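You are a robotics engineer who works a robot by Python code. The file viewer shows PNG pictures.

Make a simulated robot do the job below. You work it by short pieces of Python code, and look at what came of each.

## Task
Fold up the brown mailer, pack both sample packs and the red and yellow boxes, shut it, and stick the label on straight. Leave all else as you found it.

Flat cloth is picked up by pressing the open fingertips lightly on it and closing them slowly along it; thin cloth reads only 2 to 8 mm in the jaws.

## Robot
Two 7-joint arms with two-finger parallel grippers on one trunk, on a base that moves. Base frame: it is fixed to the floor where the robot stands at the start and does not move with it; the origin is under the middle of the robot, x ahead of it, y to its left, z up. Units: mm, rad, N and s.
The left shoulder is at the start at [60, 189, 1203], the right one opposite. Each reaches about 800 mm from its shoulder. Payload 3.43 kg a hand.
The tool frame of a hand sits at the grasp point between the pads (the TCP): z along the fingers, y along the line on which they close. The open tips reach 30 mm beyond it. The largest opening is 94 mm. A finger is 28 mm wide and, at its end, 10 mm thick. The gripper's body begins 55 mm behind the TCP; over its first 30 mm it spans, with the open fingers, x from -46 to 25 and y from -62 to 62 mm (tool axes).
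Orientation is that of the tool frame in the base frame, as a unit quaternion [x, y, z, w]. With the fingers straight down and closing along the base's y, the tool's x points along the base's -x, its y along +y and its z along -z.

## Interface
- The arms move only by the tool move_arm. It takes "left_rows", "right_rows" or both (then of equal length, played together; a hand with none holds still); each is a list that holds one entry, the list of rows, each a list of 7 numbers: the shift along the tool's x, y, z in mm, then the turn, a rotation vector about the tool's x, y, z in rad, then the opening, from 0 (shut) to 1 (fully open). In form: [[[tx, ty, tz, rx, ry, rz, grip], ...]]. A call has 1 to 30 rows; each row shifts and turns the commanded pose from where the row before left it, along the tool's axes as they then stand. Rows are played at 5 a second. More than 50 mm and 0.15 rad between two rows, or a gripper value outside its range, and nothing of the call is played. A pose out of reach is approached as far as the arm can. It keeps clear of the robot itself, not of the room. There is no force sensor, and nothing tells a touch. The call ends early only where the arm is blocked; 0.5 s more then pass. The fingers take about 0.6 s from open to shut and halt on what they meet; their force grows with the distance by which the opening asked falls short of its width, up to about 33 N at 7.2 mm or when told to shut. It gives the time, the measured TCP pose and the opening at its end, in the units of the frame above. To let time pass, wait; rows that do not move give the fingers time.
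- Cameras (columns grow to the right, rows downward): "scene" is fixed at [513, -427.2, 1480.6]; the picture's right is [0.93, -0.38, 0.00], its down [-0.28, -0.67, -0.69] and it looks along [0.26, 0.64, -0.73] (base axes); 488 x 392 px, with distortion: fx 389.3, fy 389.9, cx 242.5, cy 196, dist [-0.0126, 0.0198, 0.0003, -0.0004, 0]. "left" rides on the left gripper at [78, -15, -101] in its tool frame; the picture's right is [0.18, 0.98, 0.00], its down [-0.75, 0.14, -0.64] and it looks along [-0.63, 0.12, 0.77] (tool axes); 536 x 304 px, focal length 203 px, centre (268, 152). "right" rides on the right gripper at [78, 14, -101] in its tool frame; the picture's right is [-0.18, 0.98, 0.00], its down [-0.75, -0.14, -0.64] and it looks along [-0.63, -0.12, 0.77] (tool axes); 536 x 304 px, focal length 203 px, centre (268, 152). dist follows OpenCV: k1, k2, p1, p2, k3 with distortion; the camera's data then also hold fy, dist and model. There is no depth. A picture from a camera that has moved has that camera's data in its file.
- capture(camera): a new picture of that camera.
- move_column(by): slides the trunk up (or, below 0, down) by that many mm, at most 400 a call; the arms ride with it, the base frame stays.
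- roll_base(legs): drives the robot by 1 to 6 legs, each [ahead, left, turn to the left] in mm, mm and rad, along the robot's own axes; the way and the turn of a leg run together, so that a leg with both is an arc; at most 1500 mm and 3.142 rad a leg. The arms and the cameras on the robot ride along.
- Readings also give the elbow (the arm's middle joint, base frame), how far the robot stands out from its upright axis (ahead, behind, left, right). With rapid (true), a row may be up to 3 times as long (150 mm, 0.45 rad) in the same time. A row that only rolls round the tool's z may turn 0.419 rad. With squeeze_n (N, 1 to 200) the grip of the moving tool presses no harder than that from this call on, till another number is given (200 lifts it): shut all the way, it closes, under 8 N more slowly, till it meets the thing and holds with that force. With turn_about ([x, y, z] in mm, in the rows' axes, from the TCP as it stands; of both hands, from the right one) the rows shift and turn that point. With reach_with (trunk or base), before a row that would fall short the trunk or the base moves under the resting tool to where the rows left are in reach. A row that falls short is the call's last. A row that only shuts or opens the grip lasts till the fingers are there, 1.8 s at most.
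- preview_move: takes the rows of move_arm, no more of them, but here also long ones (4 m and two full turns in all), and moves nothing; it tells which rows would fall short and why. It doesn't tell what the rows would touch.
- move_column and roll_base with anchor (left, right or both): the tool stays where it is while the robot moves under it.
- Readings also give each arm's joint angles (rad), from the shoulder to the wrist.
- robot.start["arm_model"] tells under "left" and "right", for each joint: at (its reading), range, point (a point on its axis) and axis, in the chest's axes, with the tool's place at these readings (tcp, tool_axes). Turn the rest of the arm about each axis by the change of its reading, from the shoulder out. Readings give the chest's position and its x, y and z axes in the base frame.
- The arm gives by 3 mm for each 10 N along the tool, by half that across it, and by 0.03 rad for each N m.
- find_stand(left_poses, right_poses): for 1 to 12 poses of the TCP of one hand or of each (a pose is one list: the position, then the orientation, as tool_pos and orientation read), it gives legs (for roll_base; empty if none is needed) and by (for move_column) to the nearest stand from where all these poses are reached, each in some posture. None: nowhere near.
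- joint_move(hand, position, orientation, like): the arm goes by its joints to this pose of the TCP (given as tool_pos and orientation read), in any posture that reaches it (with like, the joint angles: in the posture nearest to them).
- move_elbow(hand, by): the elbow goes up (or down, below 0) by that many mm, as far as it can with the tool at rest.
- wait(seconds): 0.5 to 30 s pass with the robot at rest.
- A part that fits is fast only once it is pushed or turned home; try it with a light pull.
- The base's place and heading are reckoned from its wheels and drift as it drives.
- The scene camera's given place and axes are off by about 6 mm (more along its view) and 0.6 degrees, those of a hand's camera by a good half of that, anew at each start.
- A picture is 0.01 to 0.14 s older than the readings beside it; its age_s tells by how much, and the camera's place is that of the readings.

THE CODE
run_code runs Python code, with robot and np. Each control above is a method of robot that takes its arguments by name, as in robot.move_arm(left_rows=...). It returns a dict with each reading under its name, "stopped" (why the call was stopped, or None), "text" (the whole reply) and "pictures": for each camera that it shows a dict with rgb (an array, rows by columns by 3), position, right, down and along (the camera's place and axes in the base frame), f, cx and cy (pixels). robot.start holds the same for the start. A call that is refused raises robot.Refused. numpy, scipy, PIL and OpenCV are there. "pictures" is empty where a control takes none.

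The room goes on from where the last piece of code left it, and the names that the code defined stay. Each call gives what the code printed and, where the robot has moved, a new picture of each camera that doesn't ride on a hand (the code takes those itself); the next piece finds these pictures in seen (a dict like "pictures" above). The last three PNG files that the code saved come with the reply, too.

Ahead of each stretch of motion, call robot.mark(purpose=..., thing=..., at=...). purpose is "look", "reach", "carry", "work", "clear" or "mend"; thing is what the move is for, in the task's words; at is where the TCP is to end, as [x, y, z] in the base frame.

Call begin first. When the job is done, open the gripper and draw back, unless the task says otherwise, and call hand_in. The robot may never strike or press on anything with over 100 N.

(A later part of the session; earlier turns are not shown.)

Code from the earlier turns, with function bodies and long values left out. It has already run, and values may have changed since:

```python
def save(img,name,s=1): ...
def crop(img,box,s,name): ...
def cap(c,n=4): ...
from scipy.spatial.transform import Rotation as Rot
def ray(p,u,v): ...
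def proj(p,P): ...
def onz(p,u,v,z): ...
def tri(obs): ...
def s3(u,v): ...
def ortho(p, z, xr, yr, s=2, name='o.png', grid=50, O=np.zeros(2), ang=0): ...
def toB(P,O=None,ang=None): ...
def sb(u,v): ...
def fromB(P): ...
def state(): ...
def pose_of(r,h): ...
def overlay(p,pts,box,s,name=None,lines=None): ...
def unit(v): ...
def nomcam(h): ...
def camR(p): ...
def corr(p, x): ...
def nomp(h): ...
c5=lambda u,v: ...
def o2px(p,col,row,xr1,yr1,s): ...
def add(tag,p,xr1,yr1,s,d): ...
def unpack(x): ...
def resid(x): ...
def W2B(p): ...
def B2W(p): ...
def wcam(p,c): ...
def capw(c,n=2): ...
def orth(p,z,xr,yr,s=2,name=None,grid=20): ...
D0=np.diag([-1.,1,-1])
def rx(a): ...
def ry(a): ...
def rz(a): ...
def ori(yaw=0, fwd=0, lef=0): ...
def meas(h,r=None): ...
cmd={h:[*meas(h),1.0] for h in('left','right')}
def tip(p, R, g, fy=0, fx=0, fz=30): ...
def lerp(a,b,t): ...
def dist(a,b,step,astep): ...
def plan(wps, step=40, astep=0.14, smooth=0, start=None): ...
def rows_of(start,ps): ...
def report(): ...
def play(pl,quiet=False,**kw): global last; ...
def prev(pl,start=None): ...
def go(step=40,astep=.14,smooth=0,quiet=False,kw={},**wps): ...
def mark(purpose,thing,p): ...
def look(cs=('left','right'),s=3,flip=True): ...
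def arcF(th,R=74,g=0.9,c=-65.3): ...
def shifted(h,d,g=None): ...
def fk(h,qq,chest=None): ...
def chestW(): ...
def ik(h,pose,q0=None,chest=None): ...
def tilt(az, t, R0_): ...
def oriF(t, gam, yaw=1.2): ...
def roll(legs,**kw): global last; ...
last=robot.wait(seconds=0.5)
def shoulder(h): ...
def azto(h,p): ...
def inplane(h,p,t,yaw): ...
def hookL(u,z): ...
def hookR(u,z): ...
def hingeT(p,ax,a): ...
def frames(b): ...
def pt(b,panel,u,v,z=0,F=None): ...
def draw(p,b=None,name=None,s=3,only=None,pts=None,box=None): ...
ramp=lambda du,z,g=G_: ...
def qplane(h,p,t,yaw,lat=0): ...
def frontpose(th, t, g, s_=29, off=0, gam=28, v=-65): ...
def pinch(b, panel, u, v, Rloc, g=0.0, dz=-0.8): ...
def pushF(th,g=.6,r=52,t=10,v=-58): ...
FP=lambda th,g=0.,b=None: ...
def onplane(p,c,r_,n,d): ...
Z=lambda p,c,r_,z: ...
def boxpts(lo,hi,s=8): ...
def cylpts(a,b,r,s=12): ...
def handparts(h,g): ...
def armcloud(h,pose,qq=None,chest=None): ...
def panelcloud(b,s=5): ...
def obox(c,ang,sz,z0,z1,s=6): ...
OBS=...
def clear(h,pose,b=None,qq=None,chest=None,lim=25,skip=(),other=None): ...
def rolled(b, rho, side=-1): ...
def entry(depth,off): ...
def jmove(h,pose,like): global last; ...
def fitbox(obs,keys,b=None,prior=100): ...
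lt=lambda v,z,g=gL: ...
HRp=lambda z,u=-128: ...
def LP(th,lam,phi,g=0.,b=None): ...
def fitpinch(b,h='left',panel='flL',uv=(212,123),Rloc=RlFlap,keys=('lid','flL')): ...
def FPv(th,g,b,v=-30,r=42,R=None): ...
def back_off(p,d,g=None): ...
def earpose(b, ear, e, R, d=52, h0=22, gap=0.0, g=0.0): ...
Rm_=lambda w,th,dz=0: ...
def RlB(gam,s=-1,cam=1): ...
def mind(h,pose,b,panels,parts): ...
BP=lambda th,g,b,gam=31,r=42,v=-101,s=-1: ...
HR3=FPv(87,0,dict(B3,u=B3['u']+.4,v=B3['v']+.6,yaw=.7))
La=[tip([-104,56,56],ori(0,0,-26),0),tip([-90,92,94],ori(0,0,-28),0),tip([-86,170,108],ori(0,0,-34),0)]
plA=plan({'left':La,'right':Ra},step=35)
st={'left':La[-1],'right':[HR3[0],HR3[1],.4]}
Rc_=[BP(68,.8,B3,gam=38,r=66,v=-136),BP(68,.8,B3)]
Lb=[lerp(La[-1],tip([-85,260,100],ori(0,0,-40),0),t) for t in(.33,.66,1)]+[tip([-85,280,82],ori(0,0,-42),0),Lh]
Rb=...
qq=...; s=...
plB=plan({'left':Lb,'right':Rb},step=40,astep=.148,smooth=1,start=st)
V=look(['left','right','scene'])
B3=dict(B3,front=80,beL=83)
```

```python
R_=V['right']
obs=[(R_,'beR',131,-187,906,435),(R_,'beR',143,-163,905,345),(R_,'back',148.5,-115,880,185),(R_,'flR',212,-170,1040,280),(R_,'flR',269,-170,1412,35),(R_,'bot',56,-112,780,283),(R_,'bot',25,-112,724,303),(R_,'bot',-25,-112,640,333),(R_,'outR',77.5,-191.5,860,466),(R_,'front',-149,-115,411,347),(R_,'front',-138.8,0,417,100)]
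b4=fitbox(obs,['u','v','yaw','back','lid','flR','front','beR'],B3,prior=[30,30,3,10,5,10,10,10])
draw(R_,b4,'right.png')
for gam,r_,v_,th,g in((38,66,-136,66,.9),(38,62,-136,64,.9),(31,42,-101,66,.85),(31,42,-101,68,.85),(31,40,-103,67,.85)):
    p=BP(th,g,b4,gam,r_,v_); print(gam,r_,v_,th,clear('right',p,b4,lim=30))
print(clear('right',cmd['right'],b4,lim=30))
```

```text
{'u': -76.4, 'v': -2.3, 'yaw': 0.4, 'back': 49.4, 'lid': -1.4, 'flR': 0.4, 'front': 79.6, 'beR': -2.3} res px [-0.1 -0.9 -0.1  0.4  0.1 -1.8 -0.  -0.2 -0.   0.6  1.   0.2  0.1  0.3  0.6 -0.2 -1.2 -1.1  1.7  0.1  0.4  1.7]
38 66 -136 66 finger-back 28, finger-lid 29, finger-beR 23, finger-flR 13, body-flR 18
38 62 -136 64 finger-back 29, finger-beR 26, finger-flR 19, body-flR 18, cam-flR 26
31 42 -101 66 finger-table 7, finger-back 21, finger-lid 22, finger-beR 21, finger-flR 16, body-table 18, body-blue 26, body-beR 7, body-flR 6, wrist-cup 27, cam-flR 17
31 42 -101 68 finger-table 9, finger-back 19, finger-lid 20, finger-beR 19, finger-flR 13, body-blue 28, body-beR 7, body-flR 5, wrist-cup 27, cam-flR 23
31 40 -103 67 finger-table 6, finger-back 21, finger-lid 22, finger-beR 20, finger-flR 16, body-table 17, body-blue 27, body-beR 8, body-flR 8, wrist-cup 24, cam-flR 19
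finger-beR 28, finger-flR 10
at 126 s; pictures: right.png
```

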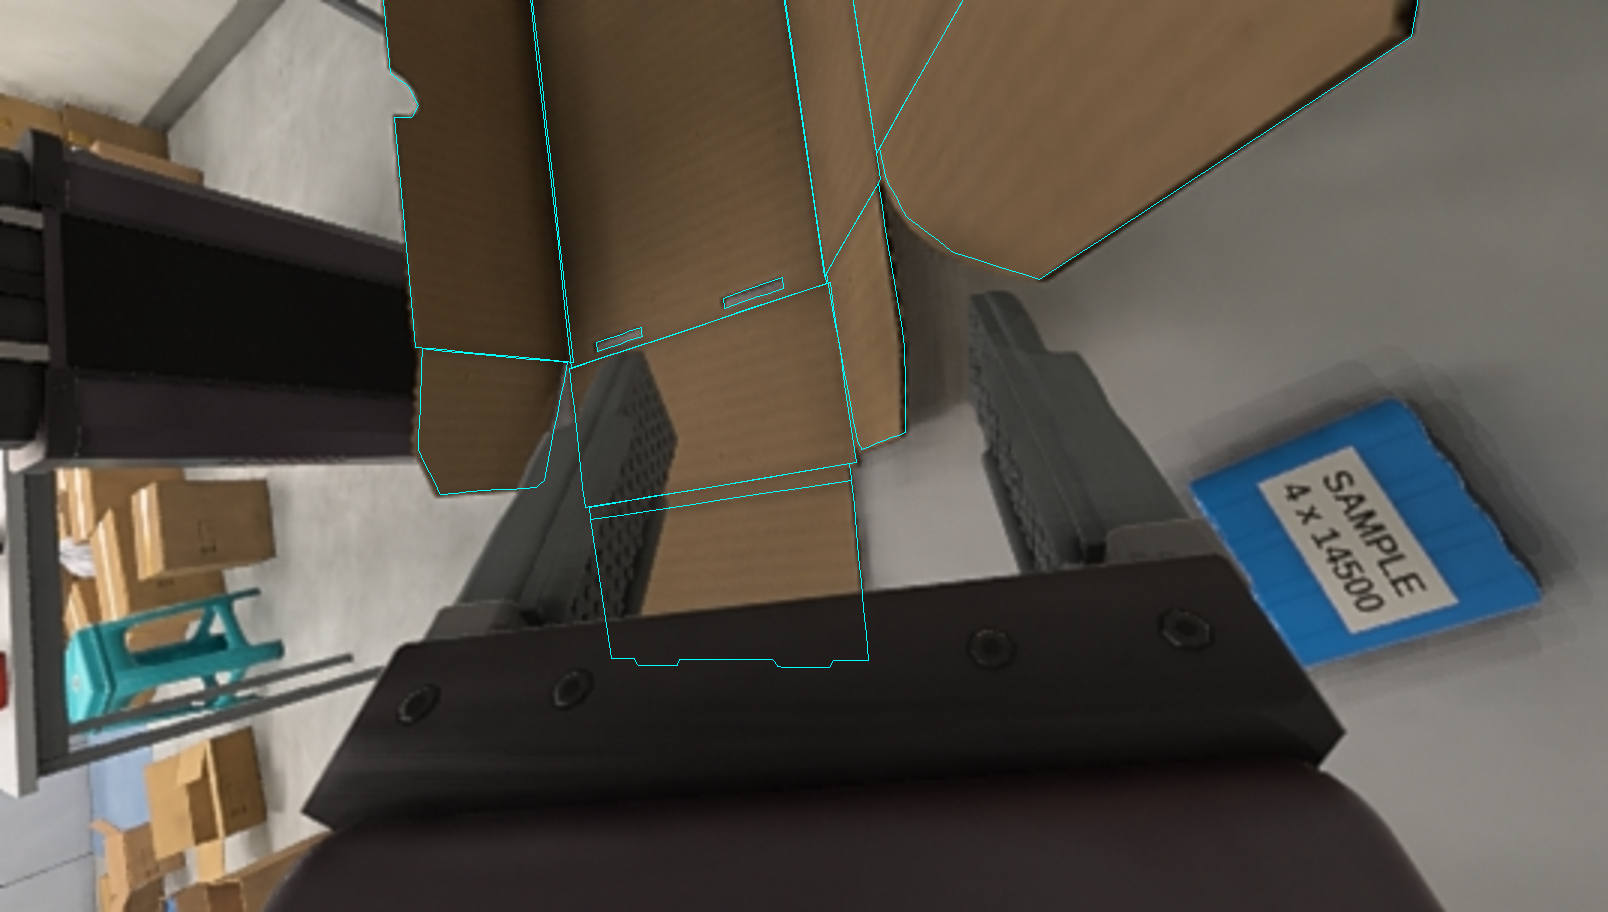

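```python
b4=dict(b4,u=-77.5)
pl=plan({'right':[BP(65,.85,b4,38,62,-136),BP(67,.75,b4)]},step=25); r=prev(pl)
play(pl,True)
play({'right':[BP(67,g,b4) for g in(.55,.35,.15,0,0)]})
V=look(['left','right','scene'])
bb=dict(b4,back=67,lid=-12)
draw(V['left'],bb,'left.png'); draw(V['right'],bb,'right.png'); draw(V['scene'],bb,'scene.png')
```

```text
4 rows: every row is in reach
left tcp [-87.9 306.9  83.4] err [-2.9  0.  -0.2] rot [-0.1 -0.2  0. ] w 0.4 q [ 0.65  1.08  0.21  1.59 -2.39 -0.94  1.82]
right tcp [  20.9 -128.8   54.2] err [-0.7 -0.5  2.1] rot [-0.2  0.5  0.1] w 6.6 q [ 0.26  1.56  0.05  0.95 -2.25 -1.41 -2.17]
at 129 s; pictures: scene, left.png, right.png, scene.png
```

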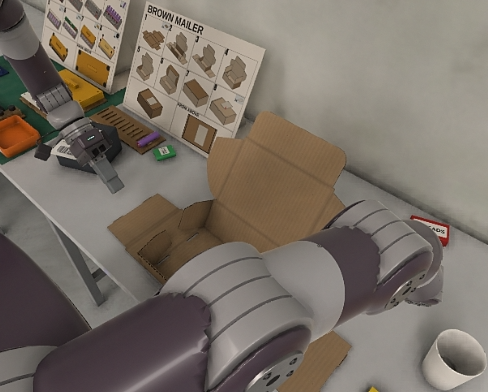

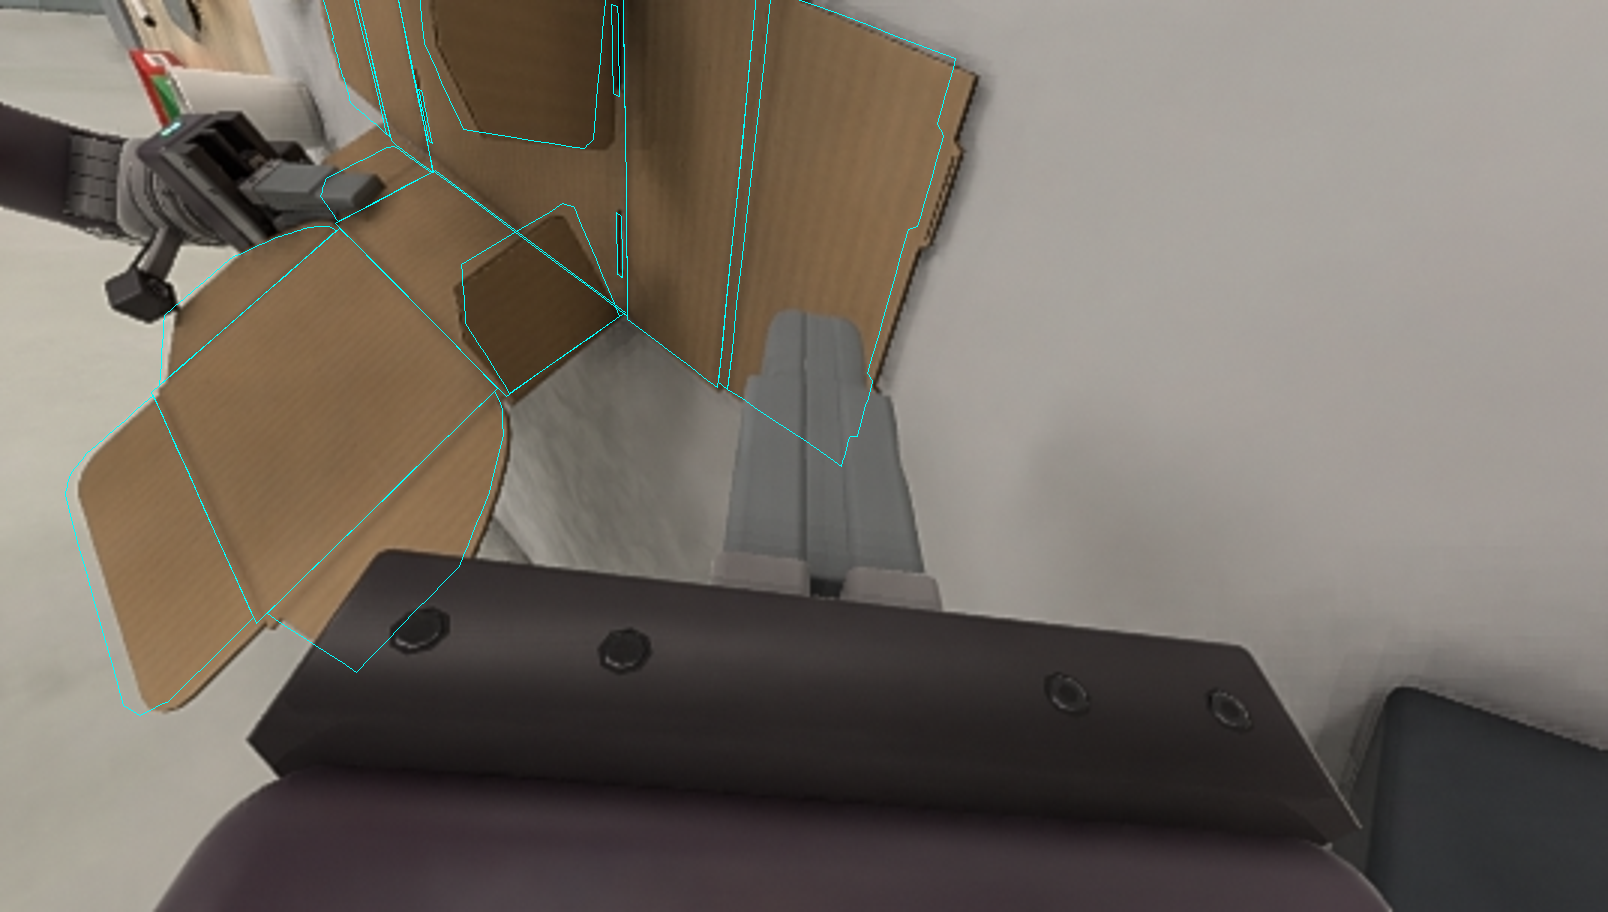

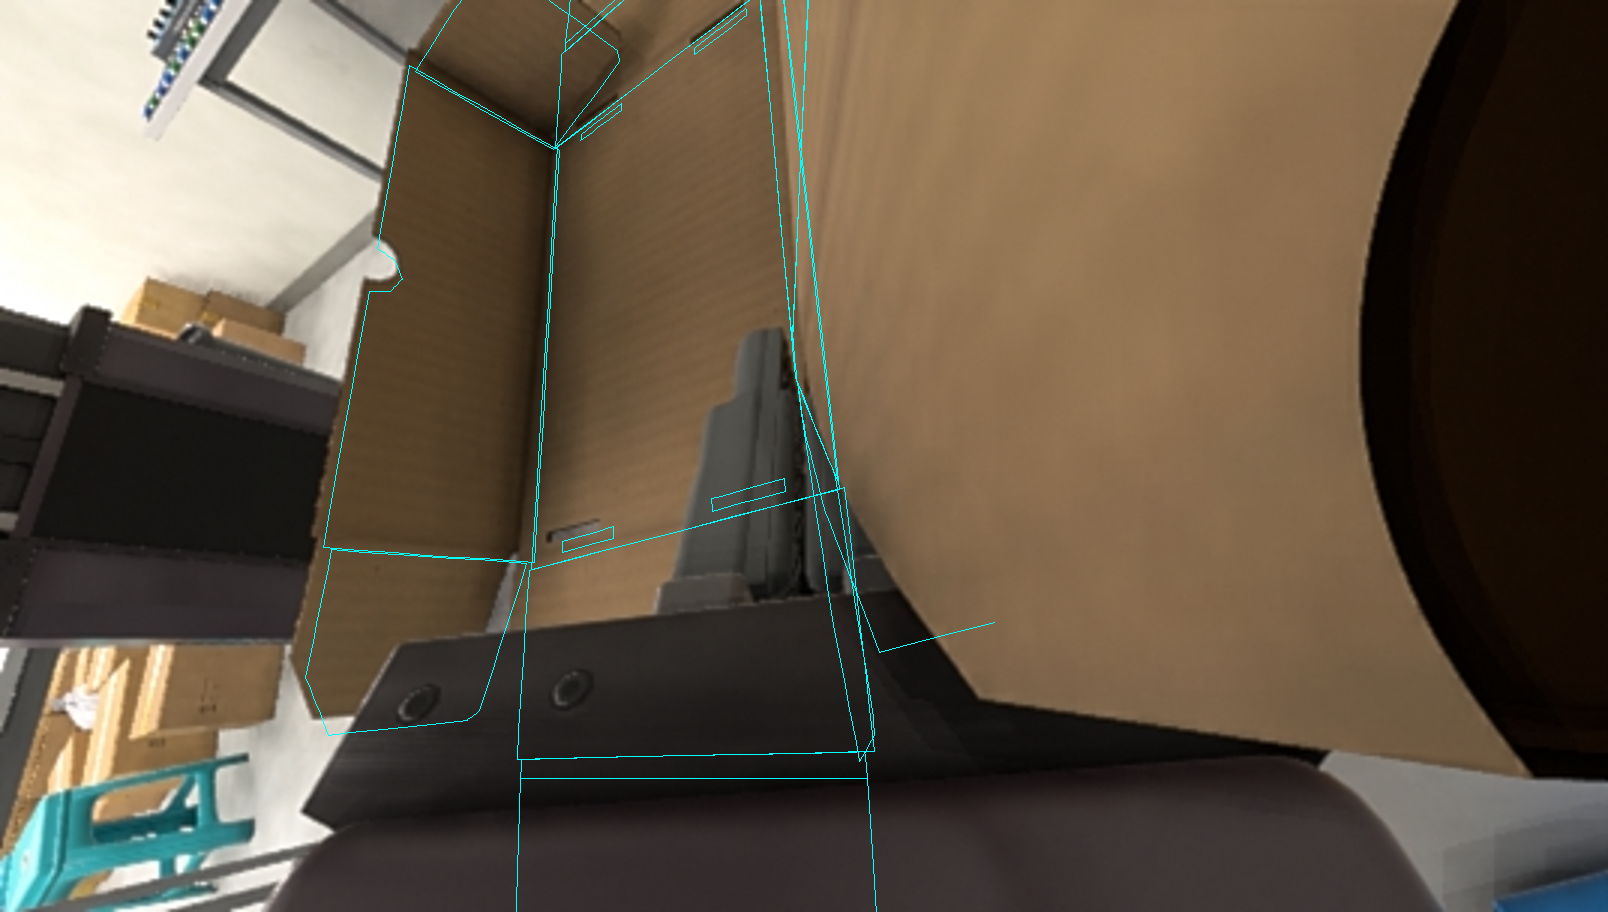

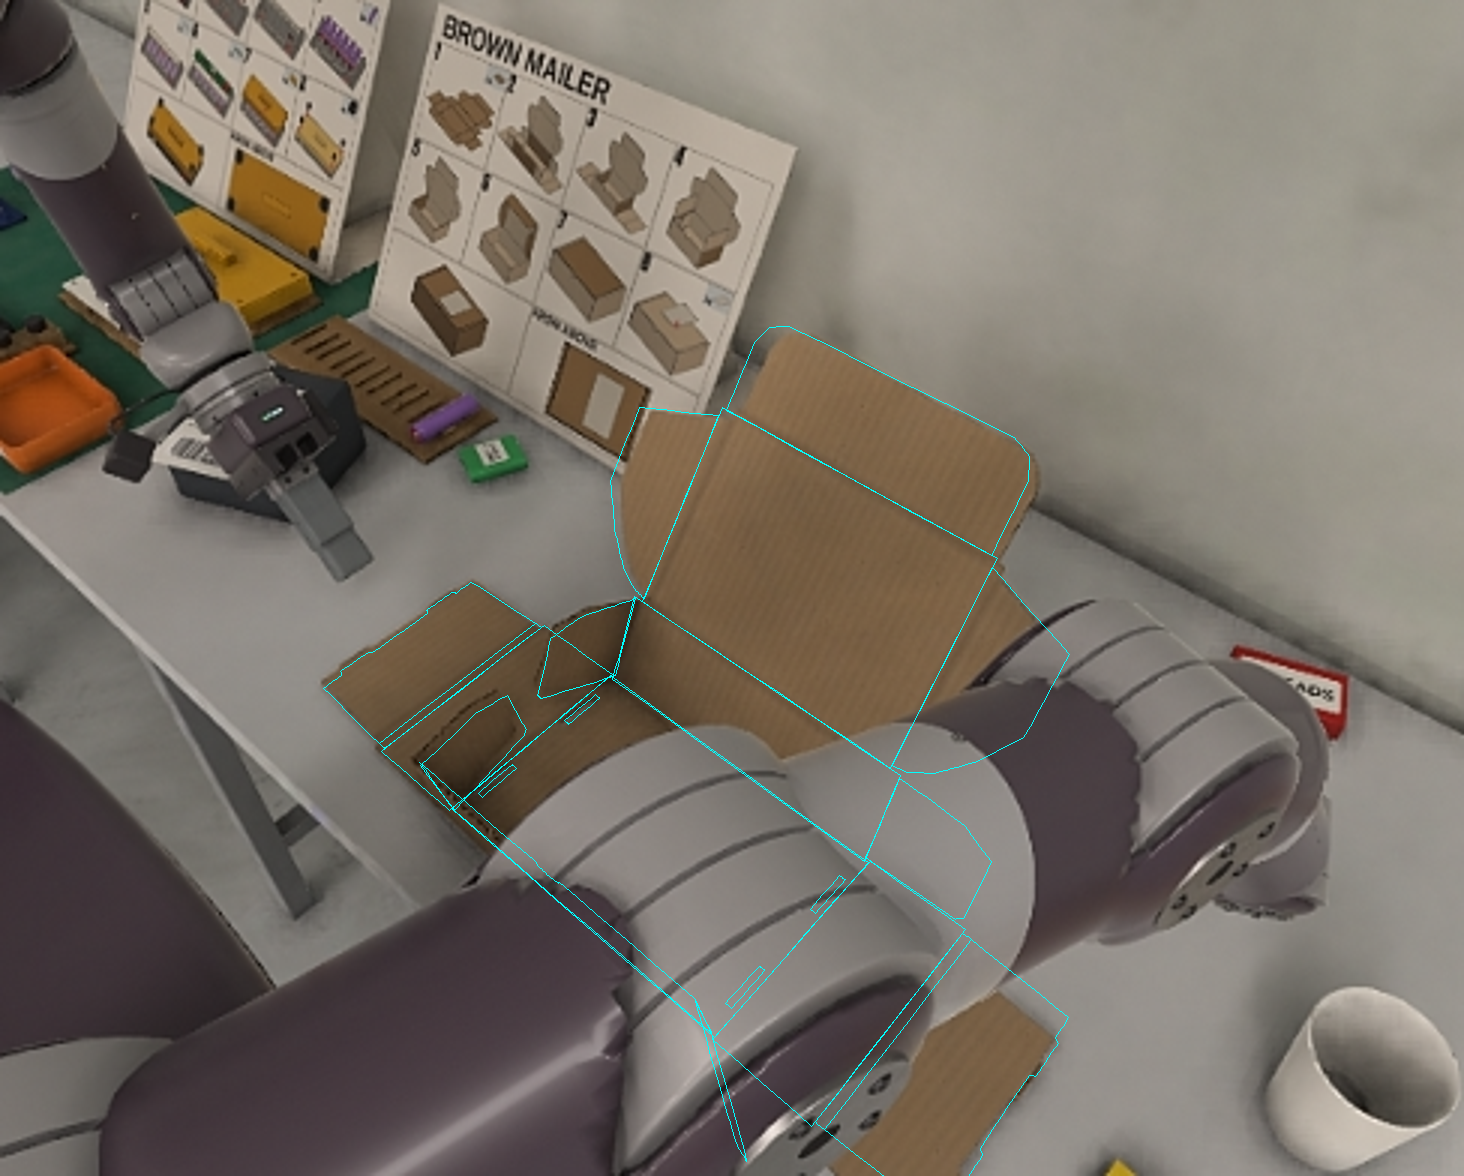

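```python
L_,R_,S_=V['left'],V['right'],V['scene']
obs=[(L_,'inL',-70.6,268.5,977,77),(L_,'outL',77.5,191.5,719,390),(L_,'bot',75.8,118,630,319),(L_,'beL',146.5,115,513,405),(L_,'beL',131,187,455,288),(L_,'beL',81,185,562,214),(L_,'feL',-131,187,484,136),(L_,'feL',-81,185,605,148),(L_,'lid',297,107,275,628),
(S_,'inL',-70.6,268.5,321,687),(S_,'inL',70.6,268.5,474,581),(S_,'inR',70.6,-268.5,1057,1040),(S_,'lid',297,-107,1004,567),(R_,'front',-149,115,407,52),(R_,'bot',-56,-112,548,537),(R_,'bot',-25,-112,600,523)]
b5=fitbox(obs,['u','v','yaw','back','lid','front','feL','beL'],dict(b4,back=65,lid=-12))
def hand_on(b,h,panel):
    # the commanded tool pose in a panel's frame
    T=frames(b)[panel]; return T[:3,:3].T@(cmd[h][0]-T[:3,3]),T[:3,:3].T@cmd[h][1]
def ride(b,panel,rel,g=0.):
    T=frames(b)[panel]; return [T[:3,:3]@rel[0]+T[:3,3],T[:3,:3]@rel[1],g]
relR=hand_on(b5,'right','back'); print(relR[0],np.degrees(Rot.from_matrix(relR[1]@RlB(31).T).as_rotvec()))
def rolled2(b,rho,ev):
    e=np.array([0,ev,-1.6]); d=rz(b['yaw'])@(e-rx(rho)@e)
    return dict(b,u=b['u']+d[0],v=b['v']+d[1],z=b['z']+d[2],roll=rho)
B5=dict(b5,u=-82,v=-4,yaw=0,back=85)
br=rolled2(B5,10,-118); p=ride(br,'back',relR); print(p[0],ik('right',p)[0].round(2),clear('right',p,None,ik('right',p)[0],lim=40)); print(pt(br,'inL',0,268.5))
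p=ride(B5,'back',relR); print(p[0],ik('right',p)[0].round(2),clear('right',p,None,ik('right',p)[0],lim=40))
```

```text
{'u': -83.3, 'v': 2.0, 'yaw': -1.5, 'back': 60.8, 'lid': -7.3, 'front': 81.1, 'feL': 83.0, 'beL': 82.8} res px [-1.4  0.4  0.4  0.  -0.1 -1.5  1.7 -1.6  0.8 -0.4 -0.8  0.5 -0.6  0.4  0.5 -0.2  0.6 -1.4  0.2 -2.  -0.4 -0.6 -1.3 -2.2 -1.6 -0.3  1.4  0.9  0.2
  0.  -0.7  0.6]
[ 137.769 -127.616   -3.29 ] [ 1.662 -6.191  0.814]
[   1.682 -142.291   58.1  ] [ 0.36  1.45  0.2   1.11 -2.06 -1.36 -2.8 ] wrist-cup 2, fore-cup 27
[-82.    258.35   67.091]
[   1.682 -131.616   60.716] [ 0.3   1.3   0.25  1.24 -2.07 -1.16 -2.8 ] wrist-cup 35
at 129 s; pictures: none, as the robot has not moved
```

```python
def wallpose(b,sd,a,th,s,lam,w=None,u=0.,gapB=0.,push=0.,sp=.5,fwd=0.):
    # finger A (the inner one) touches the outside of the inner wall, s mm beyond its crease; finger B stands by the outer wall
    k='L' if sd>0 else 'R'; bb=dict(b,**{'out'+k:a,'sp'+k:th*sp,'in'+k:th*(1-sp)}); F=frames(bb); T=F['in'+k]
    R=rz(b['yaw'])@ori(0,fwd,-sd*lam); yo=R[:,1]*sd       # yo: from A toward B
    n=T[:3,2]; C=(T@[u,sd*(198+s),-.8-3.3+push,1])[:3]
    Ap=C+yo*10 if (-yo)@n>0 else C                          # A's pad-side corner
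    if w is None:
        To=F['out'+k]; no=To[:3,2]; O=(To@[u,sd*150,-.8-3.3-gapB,1])[:3]; w=((O-Ap)@no)/(yo@no)
    return tip(Ap+yo*w/2,R,float(np.clip(w/94,0,1))),bb
B5=dict(b5,u=-82,v=-2,yaw=0,back=85,lid=-12)
BR=rolled2(dict(B5,back=68),8,-271.5); pR=ride(BR,'back',relR); qq=ik('right',pR)[0]; print(qq.round(2),clear('right',pR,None,qq,lim=40))
HB=ride(B5,'back',relR); oth=armcloud('right',HB,ik('right',HB)[0])
seqL=[(22,6,58,48,0),(38,14,56,46,0),(55,22,54,43,8),(72,30,52,39,32),(86,42,50,35,52),(90,66,47,30,60),(90,92,45,25,None),(90,120,45,18,None),(90,145,47,10,None),(90,165,50,3,None),(90,180,52,0,None)]
qq=last['left_joint angles']; WL=[]
for a,th,s,lam,w in seqL:
    p,bb=wallpose(B5,1,a,th,s,lam,w,u=-2,gapB=.5); WL.append(p); qq,er=ik('left',p,qq)
    print(a,th,(p[0]+p[1][:,2]*30).round(),round(p[2]*94),qq.round(2),clear('left',p,bb,qq,other=oth,lim=14))
U=[tip([-78,277,38],ori(0,0,-46),0),tip([-80,268,17],ori(0,0,-48),0),tip([-82,250,17],ori(0,0,-48),0)]
for p in U: print(clear('left',p,BR,lim=30))
```

```text
[ 0.31  1.55  0.06  0.96 -2.19 -1.49 -2.35] body-blue 37, wrist-cup 8, fore-cup 30
22 6 [-84. 249.  46.] 0 [ 0.59  1.14  0.23  1.57 -2.29 -0.96  1.77] finger-inL 1
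38 14 [-84. 223.  84.] 0 [ 0.52  0.98  0.26  1.72 -2.23 -0.91  1.78] finger-inL 2
55 22 [-84. 186. 108.] 8 [ 0.41  0.85  0.28  1.84 -2.13 -0.83  1.78] finger-inL 3
72 30 [-84. 152. 111.] 32 [ 0.29  0.77  0.31  1.91 -2.02 -0.73  1.78] finger-inL 3
86 42 [-84. 121. 100.] 52 [ 0.16  0.75  0.34  1.93 -1.89 -0.64  1.77] finger-inL 4
90 66 [-84.  97.  85.] 60 [ 0.03  0.74  0.37  1.92 -1.78 -0.54  1.78] finger-feL 5, finger-beL 8, finger-outL 9, finger-spL 9, finger-inL 4
90 92 [-84.  93.  66.] 59 [-0.03  0.77  0.38  1.9  -1.73 -0.44  1.79] finger-feL 1, finger-beL 1, finger-outL 6, finger-spL 13, finger-inL 5
90 120 [-84.  95.  48.] 53 [-0.11  0.8   0.38  1.89 -1.71 -0.31  1.84] finger-feL 1, finger-beL 1, finger-outL 6, finger-inL 5
90 145 [-84. 100.  35.] 40 [-0.19  0.87  0.27  1.92 -1.78 -0.17  1.98] finger-feL 1, finger-beL 1, finger-outL 6, finger-spL 13, finger-inL 6
90 165 [-84. 107.  25.] 26 [-0.25  1.07 -0.06  2.08 -2.13 -0.06  2.38] finger-feL 1, finger-beL 0, finger-outL 6, finger-spL 9, finger-inL 5
90 180 [-84. 113.  21.] 14 [-0.26  1.16 -0.21  2.16 -2.72 -0.02  2.98] finger-feL 1, finger-beL 1, finger-outL 5, finger-spL 5, finger-inL 5
finger-inL 21, body-stand 17, body-label 17
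finger-table 11, body-stand 7, body-label 11, wrist-stand 27, wrist-label 25
finger-table 11, finger-inL 19, body-stand 24, body-label 29
at 129 s; pictures: none, as the robot has not moved
```

```python
print(OBS['stand'].min(0),OBS['stand'].max(0),OBS['label'].min(0),OBS['label'].max(0))
def wallpose(b,sd,a,th,s,lam,w=None,u=0.,gapB=0.,push=0.,sp=.5,fwd=0.):
    k='L' if sd>0 else 'R'; bb=dict(b,**{'out'+k:a,'sp'+k:th*sp,'in'+k:th*(1-sp)}); F=frames(bb); T=F['in'+k]
    R=rz(b['yaw'])@rx(-sd*lam)@ry(-fwd)@D0; yo=R[:,1]*sd       # yo: from A toward B
    n=T[:3,2]; C=(T@[u,sd*(198+s),-.8-3.3+push-abs(R[:,0]@n)*12,1])[:3]
    Ap=C+yo*10 if (-yo)@n>0 else C
    if w is None:
        To=F['out'+k]; no=To[:3,2]; O=(To@[u,sd*150,-.8-3.3-gapB-abs(R[:,0]@no)*12,1])[:3]; w=((O-Ap)@no)/(yo@no)
    return tip(Ap+yo*w/2,R,float(np.clip(w/94,0,1))),bb
def lifted(b,h0,rho,sd=1):
    # hinge line raised by h0 at the holder's end and rolled; the floor's front corner on that side stays on the bench
    pit=-np.degrees(np.arcsin(h0/151.6)); bb=dict(b,roll=rho*sd,pitch=pit,back=b['back']+pit)
    d=pt(b,'bot',75.8,-118*sd)+[0,0,h0]-pt(bb,'bot',75.8,-118*sd); return dict(bb,u=b['u']+d[0],v=b['v']+d[1],z=b['z']+d[2])
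B5=dict(b5,u=-90,v=-8,yaw=0,back=85,lid=-12)
BR=lifted(dict(B5,back=76),32,5.8); print({k:round(BR[k],1) for k in('u','v','z','roll','pitch','back')},pt(BR,'bot',-75.8,-118).round(),pt(BR,'inL',10,268.5).round())
pR=ride(BR,'back',relR); qq=ik('right',pR)[0]; print(qq.round(2),clear('right',pR,None,qq,lim=40))
HB=ride(B5,'back',relR); qq=ik('right',HB)[0]; oth=armcloud('right',HB,qq); print(qq.round(2),clear('right',HB,None,qq,lim=40))
seqL=[(22,6,58,47,0,0),(38,14,56,45,0,2),(55,22,54,42,8,5),(72,30,52,39,32,8),(86,42,50,35,52,11),(90,66,47,30,60,13),(90,92,45,25,None,15),(90,120,45,18,None,17),(90,145,47,10,None,18),(90,165,49,3,None,18),(90,180,50,0,None,18)]
qq=last['left_joint angles']; WL=[]
for a,th,s,lam,w,fw in seqL:
    p,bb=wallpose(B5,1,a,th,s,lam,w,u=10,gapB=.5,fwd=fw); WL.append(p); qq,er=ik('left',p,qq)
    print(a,th,(p[0]+p[1][:,2]*30).round(),round(p[2]*94),qq.round(2),clear('left',p,bb,qq,other=oth,lim=18,skip=[('finger','feL'),('finger','beL')]))
U=[tip([-80,274,40],ori(0,0,-45),0),tip([-80,264,17],ori(0,0,-47),0),tip([-80,244,17],ori(0,0,-47),0)]
for p in U: print(clear('left',p,BR,lim=30))
```

```text
[-103.623  426.941   -2.   ] [ 39.623 575.059  70.   ] [-126.593  431.043   72.   ] [  4.593 538.957  75.   ]
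{'u': np.float64(-88.3), 'v': np.float64(-7.0), 'z': np.float64(28.0), 'roll': 5.8, 'pitch': np.float64(-12.2), 'back': np.float64(63.8)} [-162. -123.    0.] [-79. 260.  57.]
[ 0.33  1.35  0.16  1.18 -2.15 -1.35 -2.59] wrist-cup 26
[ 0.32  1.28  0.26  1.26 -2.07 -1.15 -2.82] wrist-cup 34
22 6 [-80. 244.  46.] 0 [ 0.57  1.12  0.24  1.58 -2.27 -0.94  1.78] finger-inL 0
38 14 [-80. 217.  84.] 0 [ 0.51  0.95  0.28  1.75 -2.16 -0.87  1.73] finger-inL 2
55 22 [-80. 181. 108.] 8 [ 0.41  0.79  0.34  1.89 -1.97 -0.78  1.64] finger-inL 3
72 30 [-80. 147. 111.] 32 [ 0.29  0.69  0.42  1.96 -1.72 -0.7   1.51] finger-inL 3
86 42 [-80. 116. 101.] 52 [ 0.16  0.61  0.54  1.96 -1.42 -0.63  1.34] finger-inL 3
90 66 [-80.  92.  88.] 60 [ 0.01  0.56  0.65  1.93 -1.14 -0.57  1.2 ] finger-outL 8, finger-spL 9, finger-inL 3
90 92 [-80.  88.  69.] 61 [-0.07  0.53  0.76  1.87 -0.9  -0.51  1.04] finger-outL 6, finger-spL 14, finger-inL 4
90 120 [-80.  89.  50.] 55 [-0.17  0.49  0.88  1.78 -0.59 -0.44  0.81] finger-outL 6, finger-spL 16, finger-inL 5
90 145 [-80.  94.  35.] 42 [-0.27  0.49  0.94  1.72 -0.21 -0.36  0.51] finger-outL 6, finger-spL 14, finger-inL 5
90 165 [-80. 100.  27.] 27 [-0.34  0.56  0.87  1.73  0.17 -0.34  0.18] finger-outL 6, finger-spL 8, finger-inL 5
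90 180 [-80. 107.  23.] 14 [-0.36  0.6   0.82  1.75  0.33 -0.35  0.03] finger-outL 5, finger-spL 5, finger-inL 5
finger-inL 9, body-stand 23, body-label 22
finger-table 11, finger-inL 13, body-stand 12, body-label 15
finger-table 11, finger-inL 1
at 129 s; pictures: none, as the robot has not moved
```

```python
mid=ride(lifted(dict(b5,u=-86,v=-3,yaw=-.7,back=68),16,2.5),'back',relR)
U0=tip([-84,281,52],ori(0,0,-44),0)
pl=plan({'right':[mid,pR],'left':[lerp(cmd['left'],U0,.5),U0]},step=14,astep=.07); r=prev(pl)
mark('work','mailer, tilted to get under its left side wall',pR[0])
play(pl)
V=look(['left','scene'])
draw(V['left'],BR,'left.png'); draw(V['scene'],BR,'scene.png')
```

```text
5 rows: every row is in reach
left tcp [-86.9 303.1  74. ] err [-2.9  1.2  0.4] rot [-0.  -0.   0.1] w 0.4 q [ 0.64  1.1   0.22  1.58 -2.37 -0.93  1.81]
right tcp [   3.5 -142.5   91.1] err [ 0.2 -1.   1.6] rot [-0.4 -0.1  0. ] w 6.1 q [ 0.33  1.34  0.17  1.2  -2.15 -1.34 -2.59]
at 131 s; pictures: scene, left.png, scene.png
```

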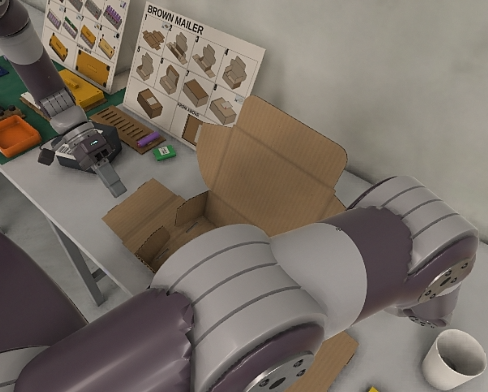

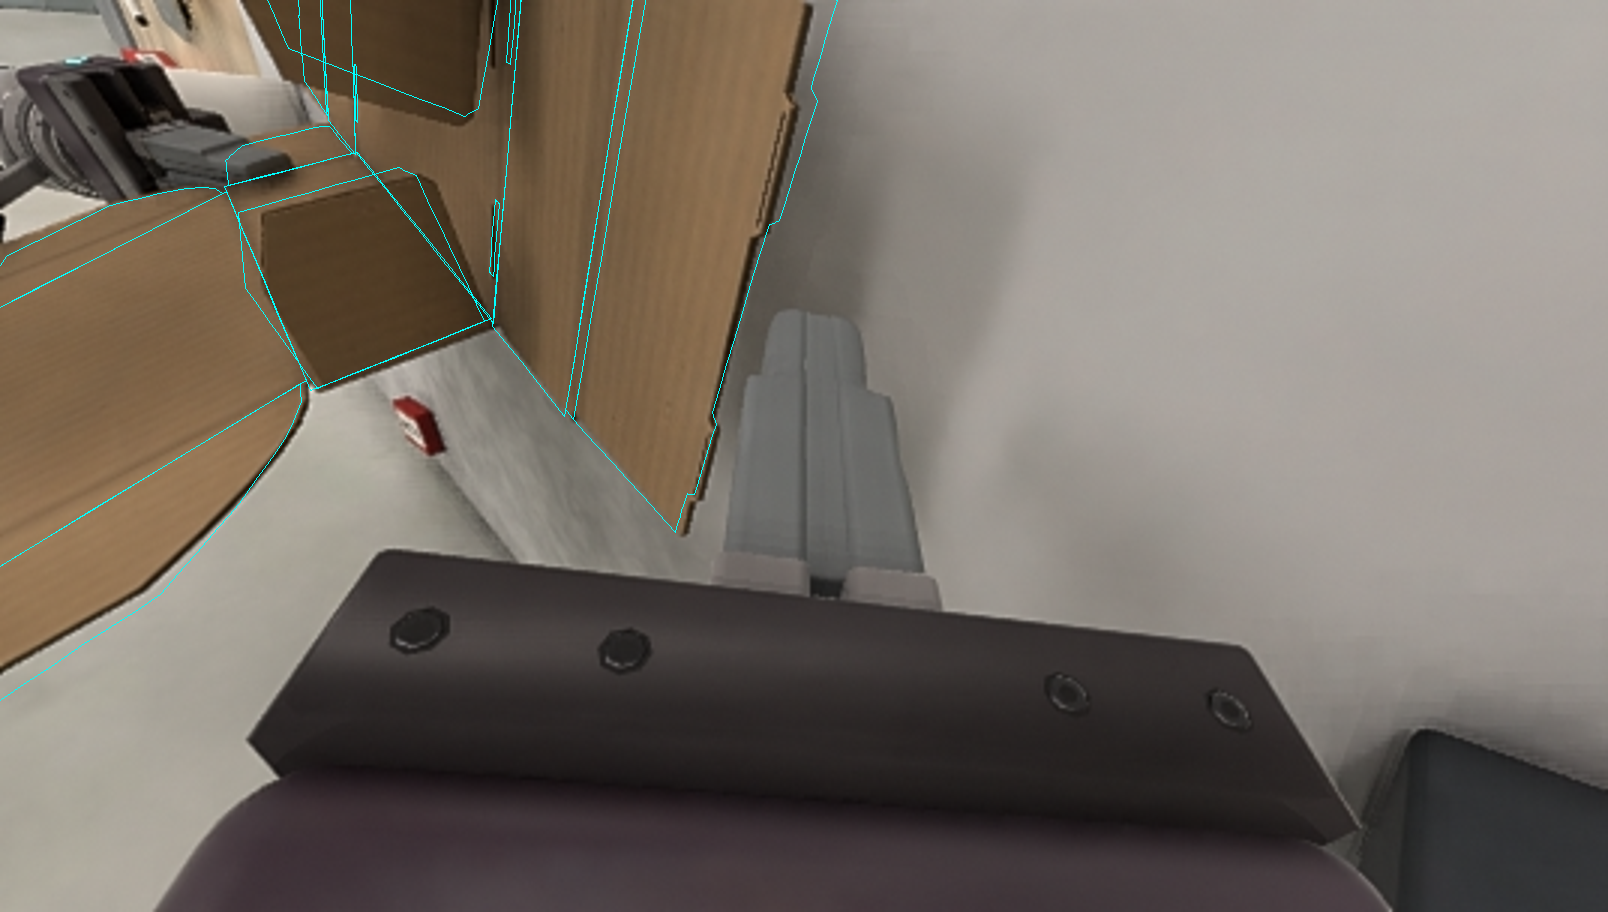

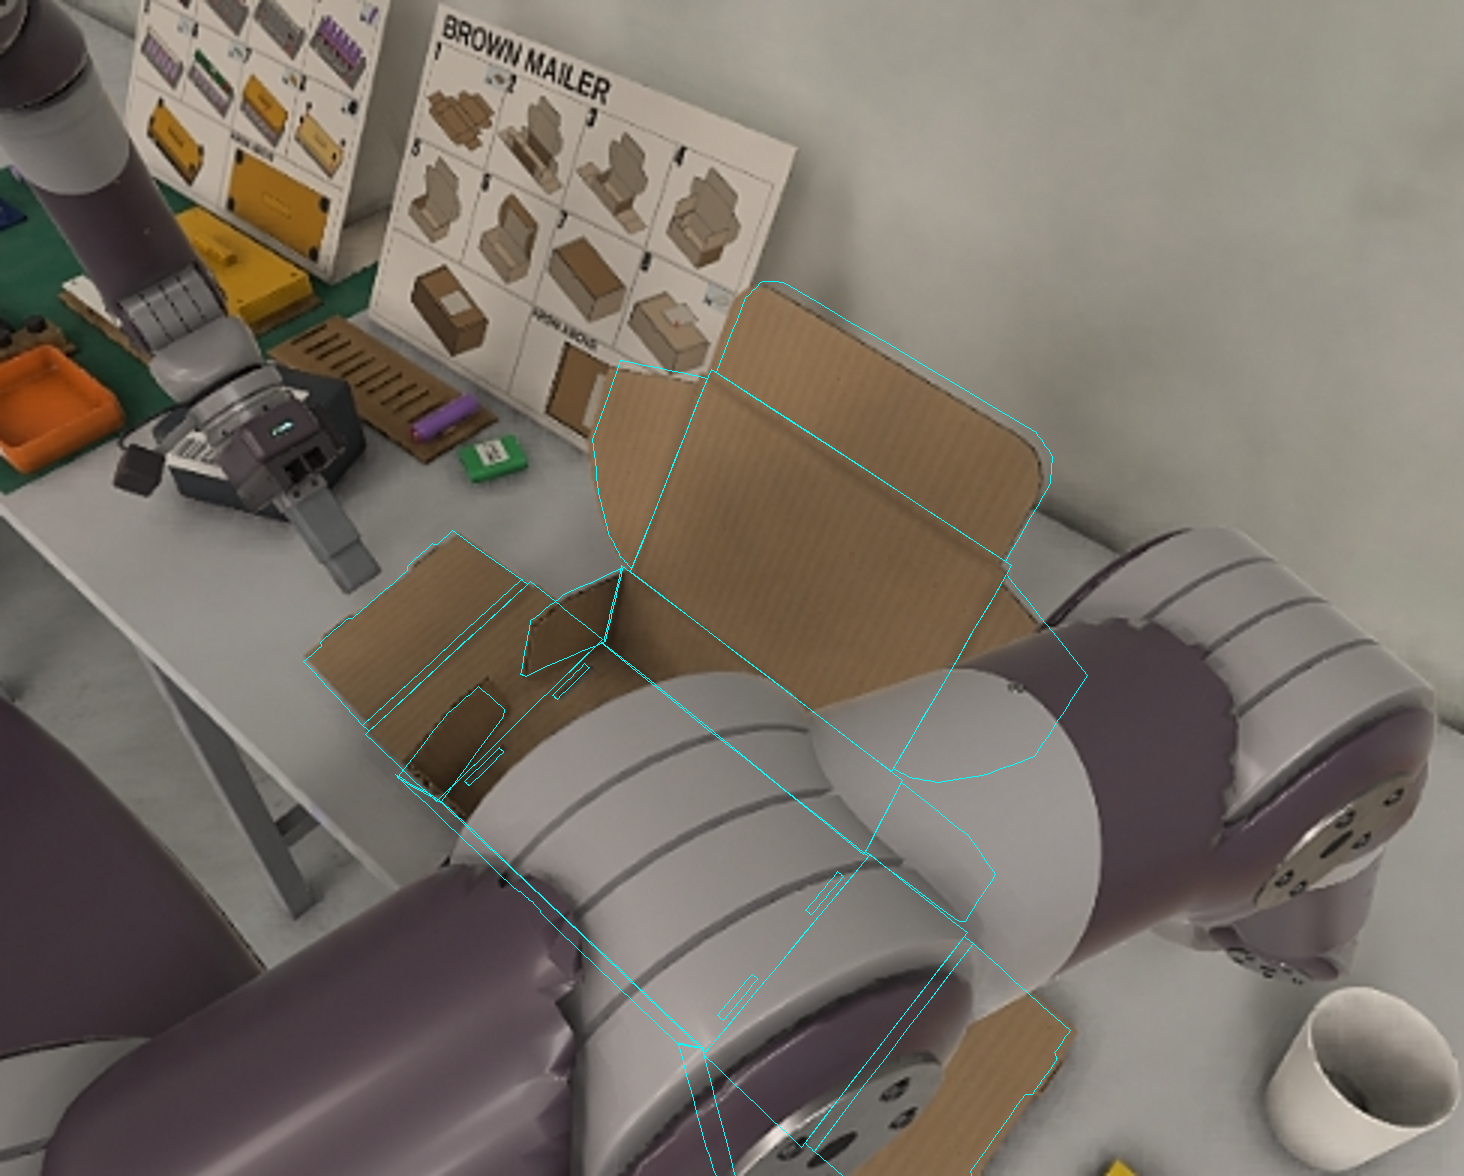

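```python
U=[tip([-83,272,36],ori(0,0,-45),0),tip([-82,260,19],ori(0,0,-47),0),tip([-81,242,19],ori(0,0,-47),0)]
w0=[WL[0][0]+[0,-5,-4],WL[0][1],0]
HB=ride(dict(B5,back=86),'back',relR)
Rs=[pR,pR,pR,ride(lifted(dict(B5,back=81),14,2.4),'back',relR),HB,HB,HB,HB]
Ls=U+[w0]+WL[1:5]
pl=plan({'left':Ls,'right':Rs},step=20,astep=.08); r=prev(pl)
mark('work','left side wall of the mailer',WL[4][0])
play(pl)
V=look(['left','right','scene'])
bb=dict(B5,back=86,outL=86,spL=21,inL=21,feL=90,beL=90)
draw(V['left'],bb,'left.png'); draw(V['right'],bb,'right.png'); draw(V['scene'],bb,'scene.png')
```

```text
13 rows: every row is in reach
left tcp [-88.7 132.5 124.2] err [-3.  -0.6 -0.8] rot [-0.2 -0.1 -0.3] w 52.2 q [ 0.17  0.62  0.53  1.99 -1.41 -0.64  1.31]
right tcp [  -7.7 -138.    62.9] err [-0.3 -2.3  2.1] rot [-0.3 -0.   0.1] w 6.1 q [ 0.32  1.26  0.27  1.3  -2.06 -1.14 -2.86]
at 134 s; pictures: scene, left.png, right.png, scene.png
```

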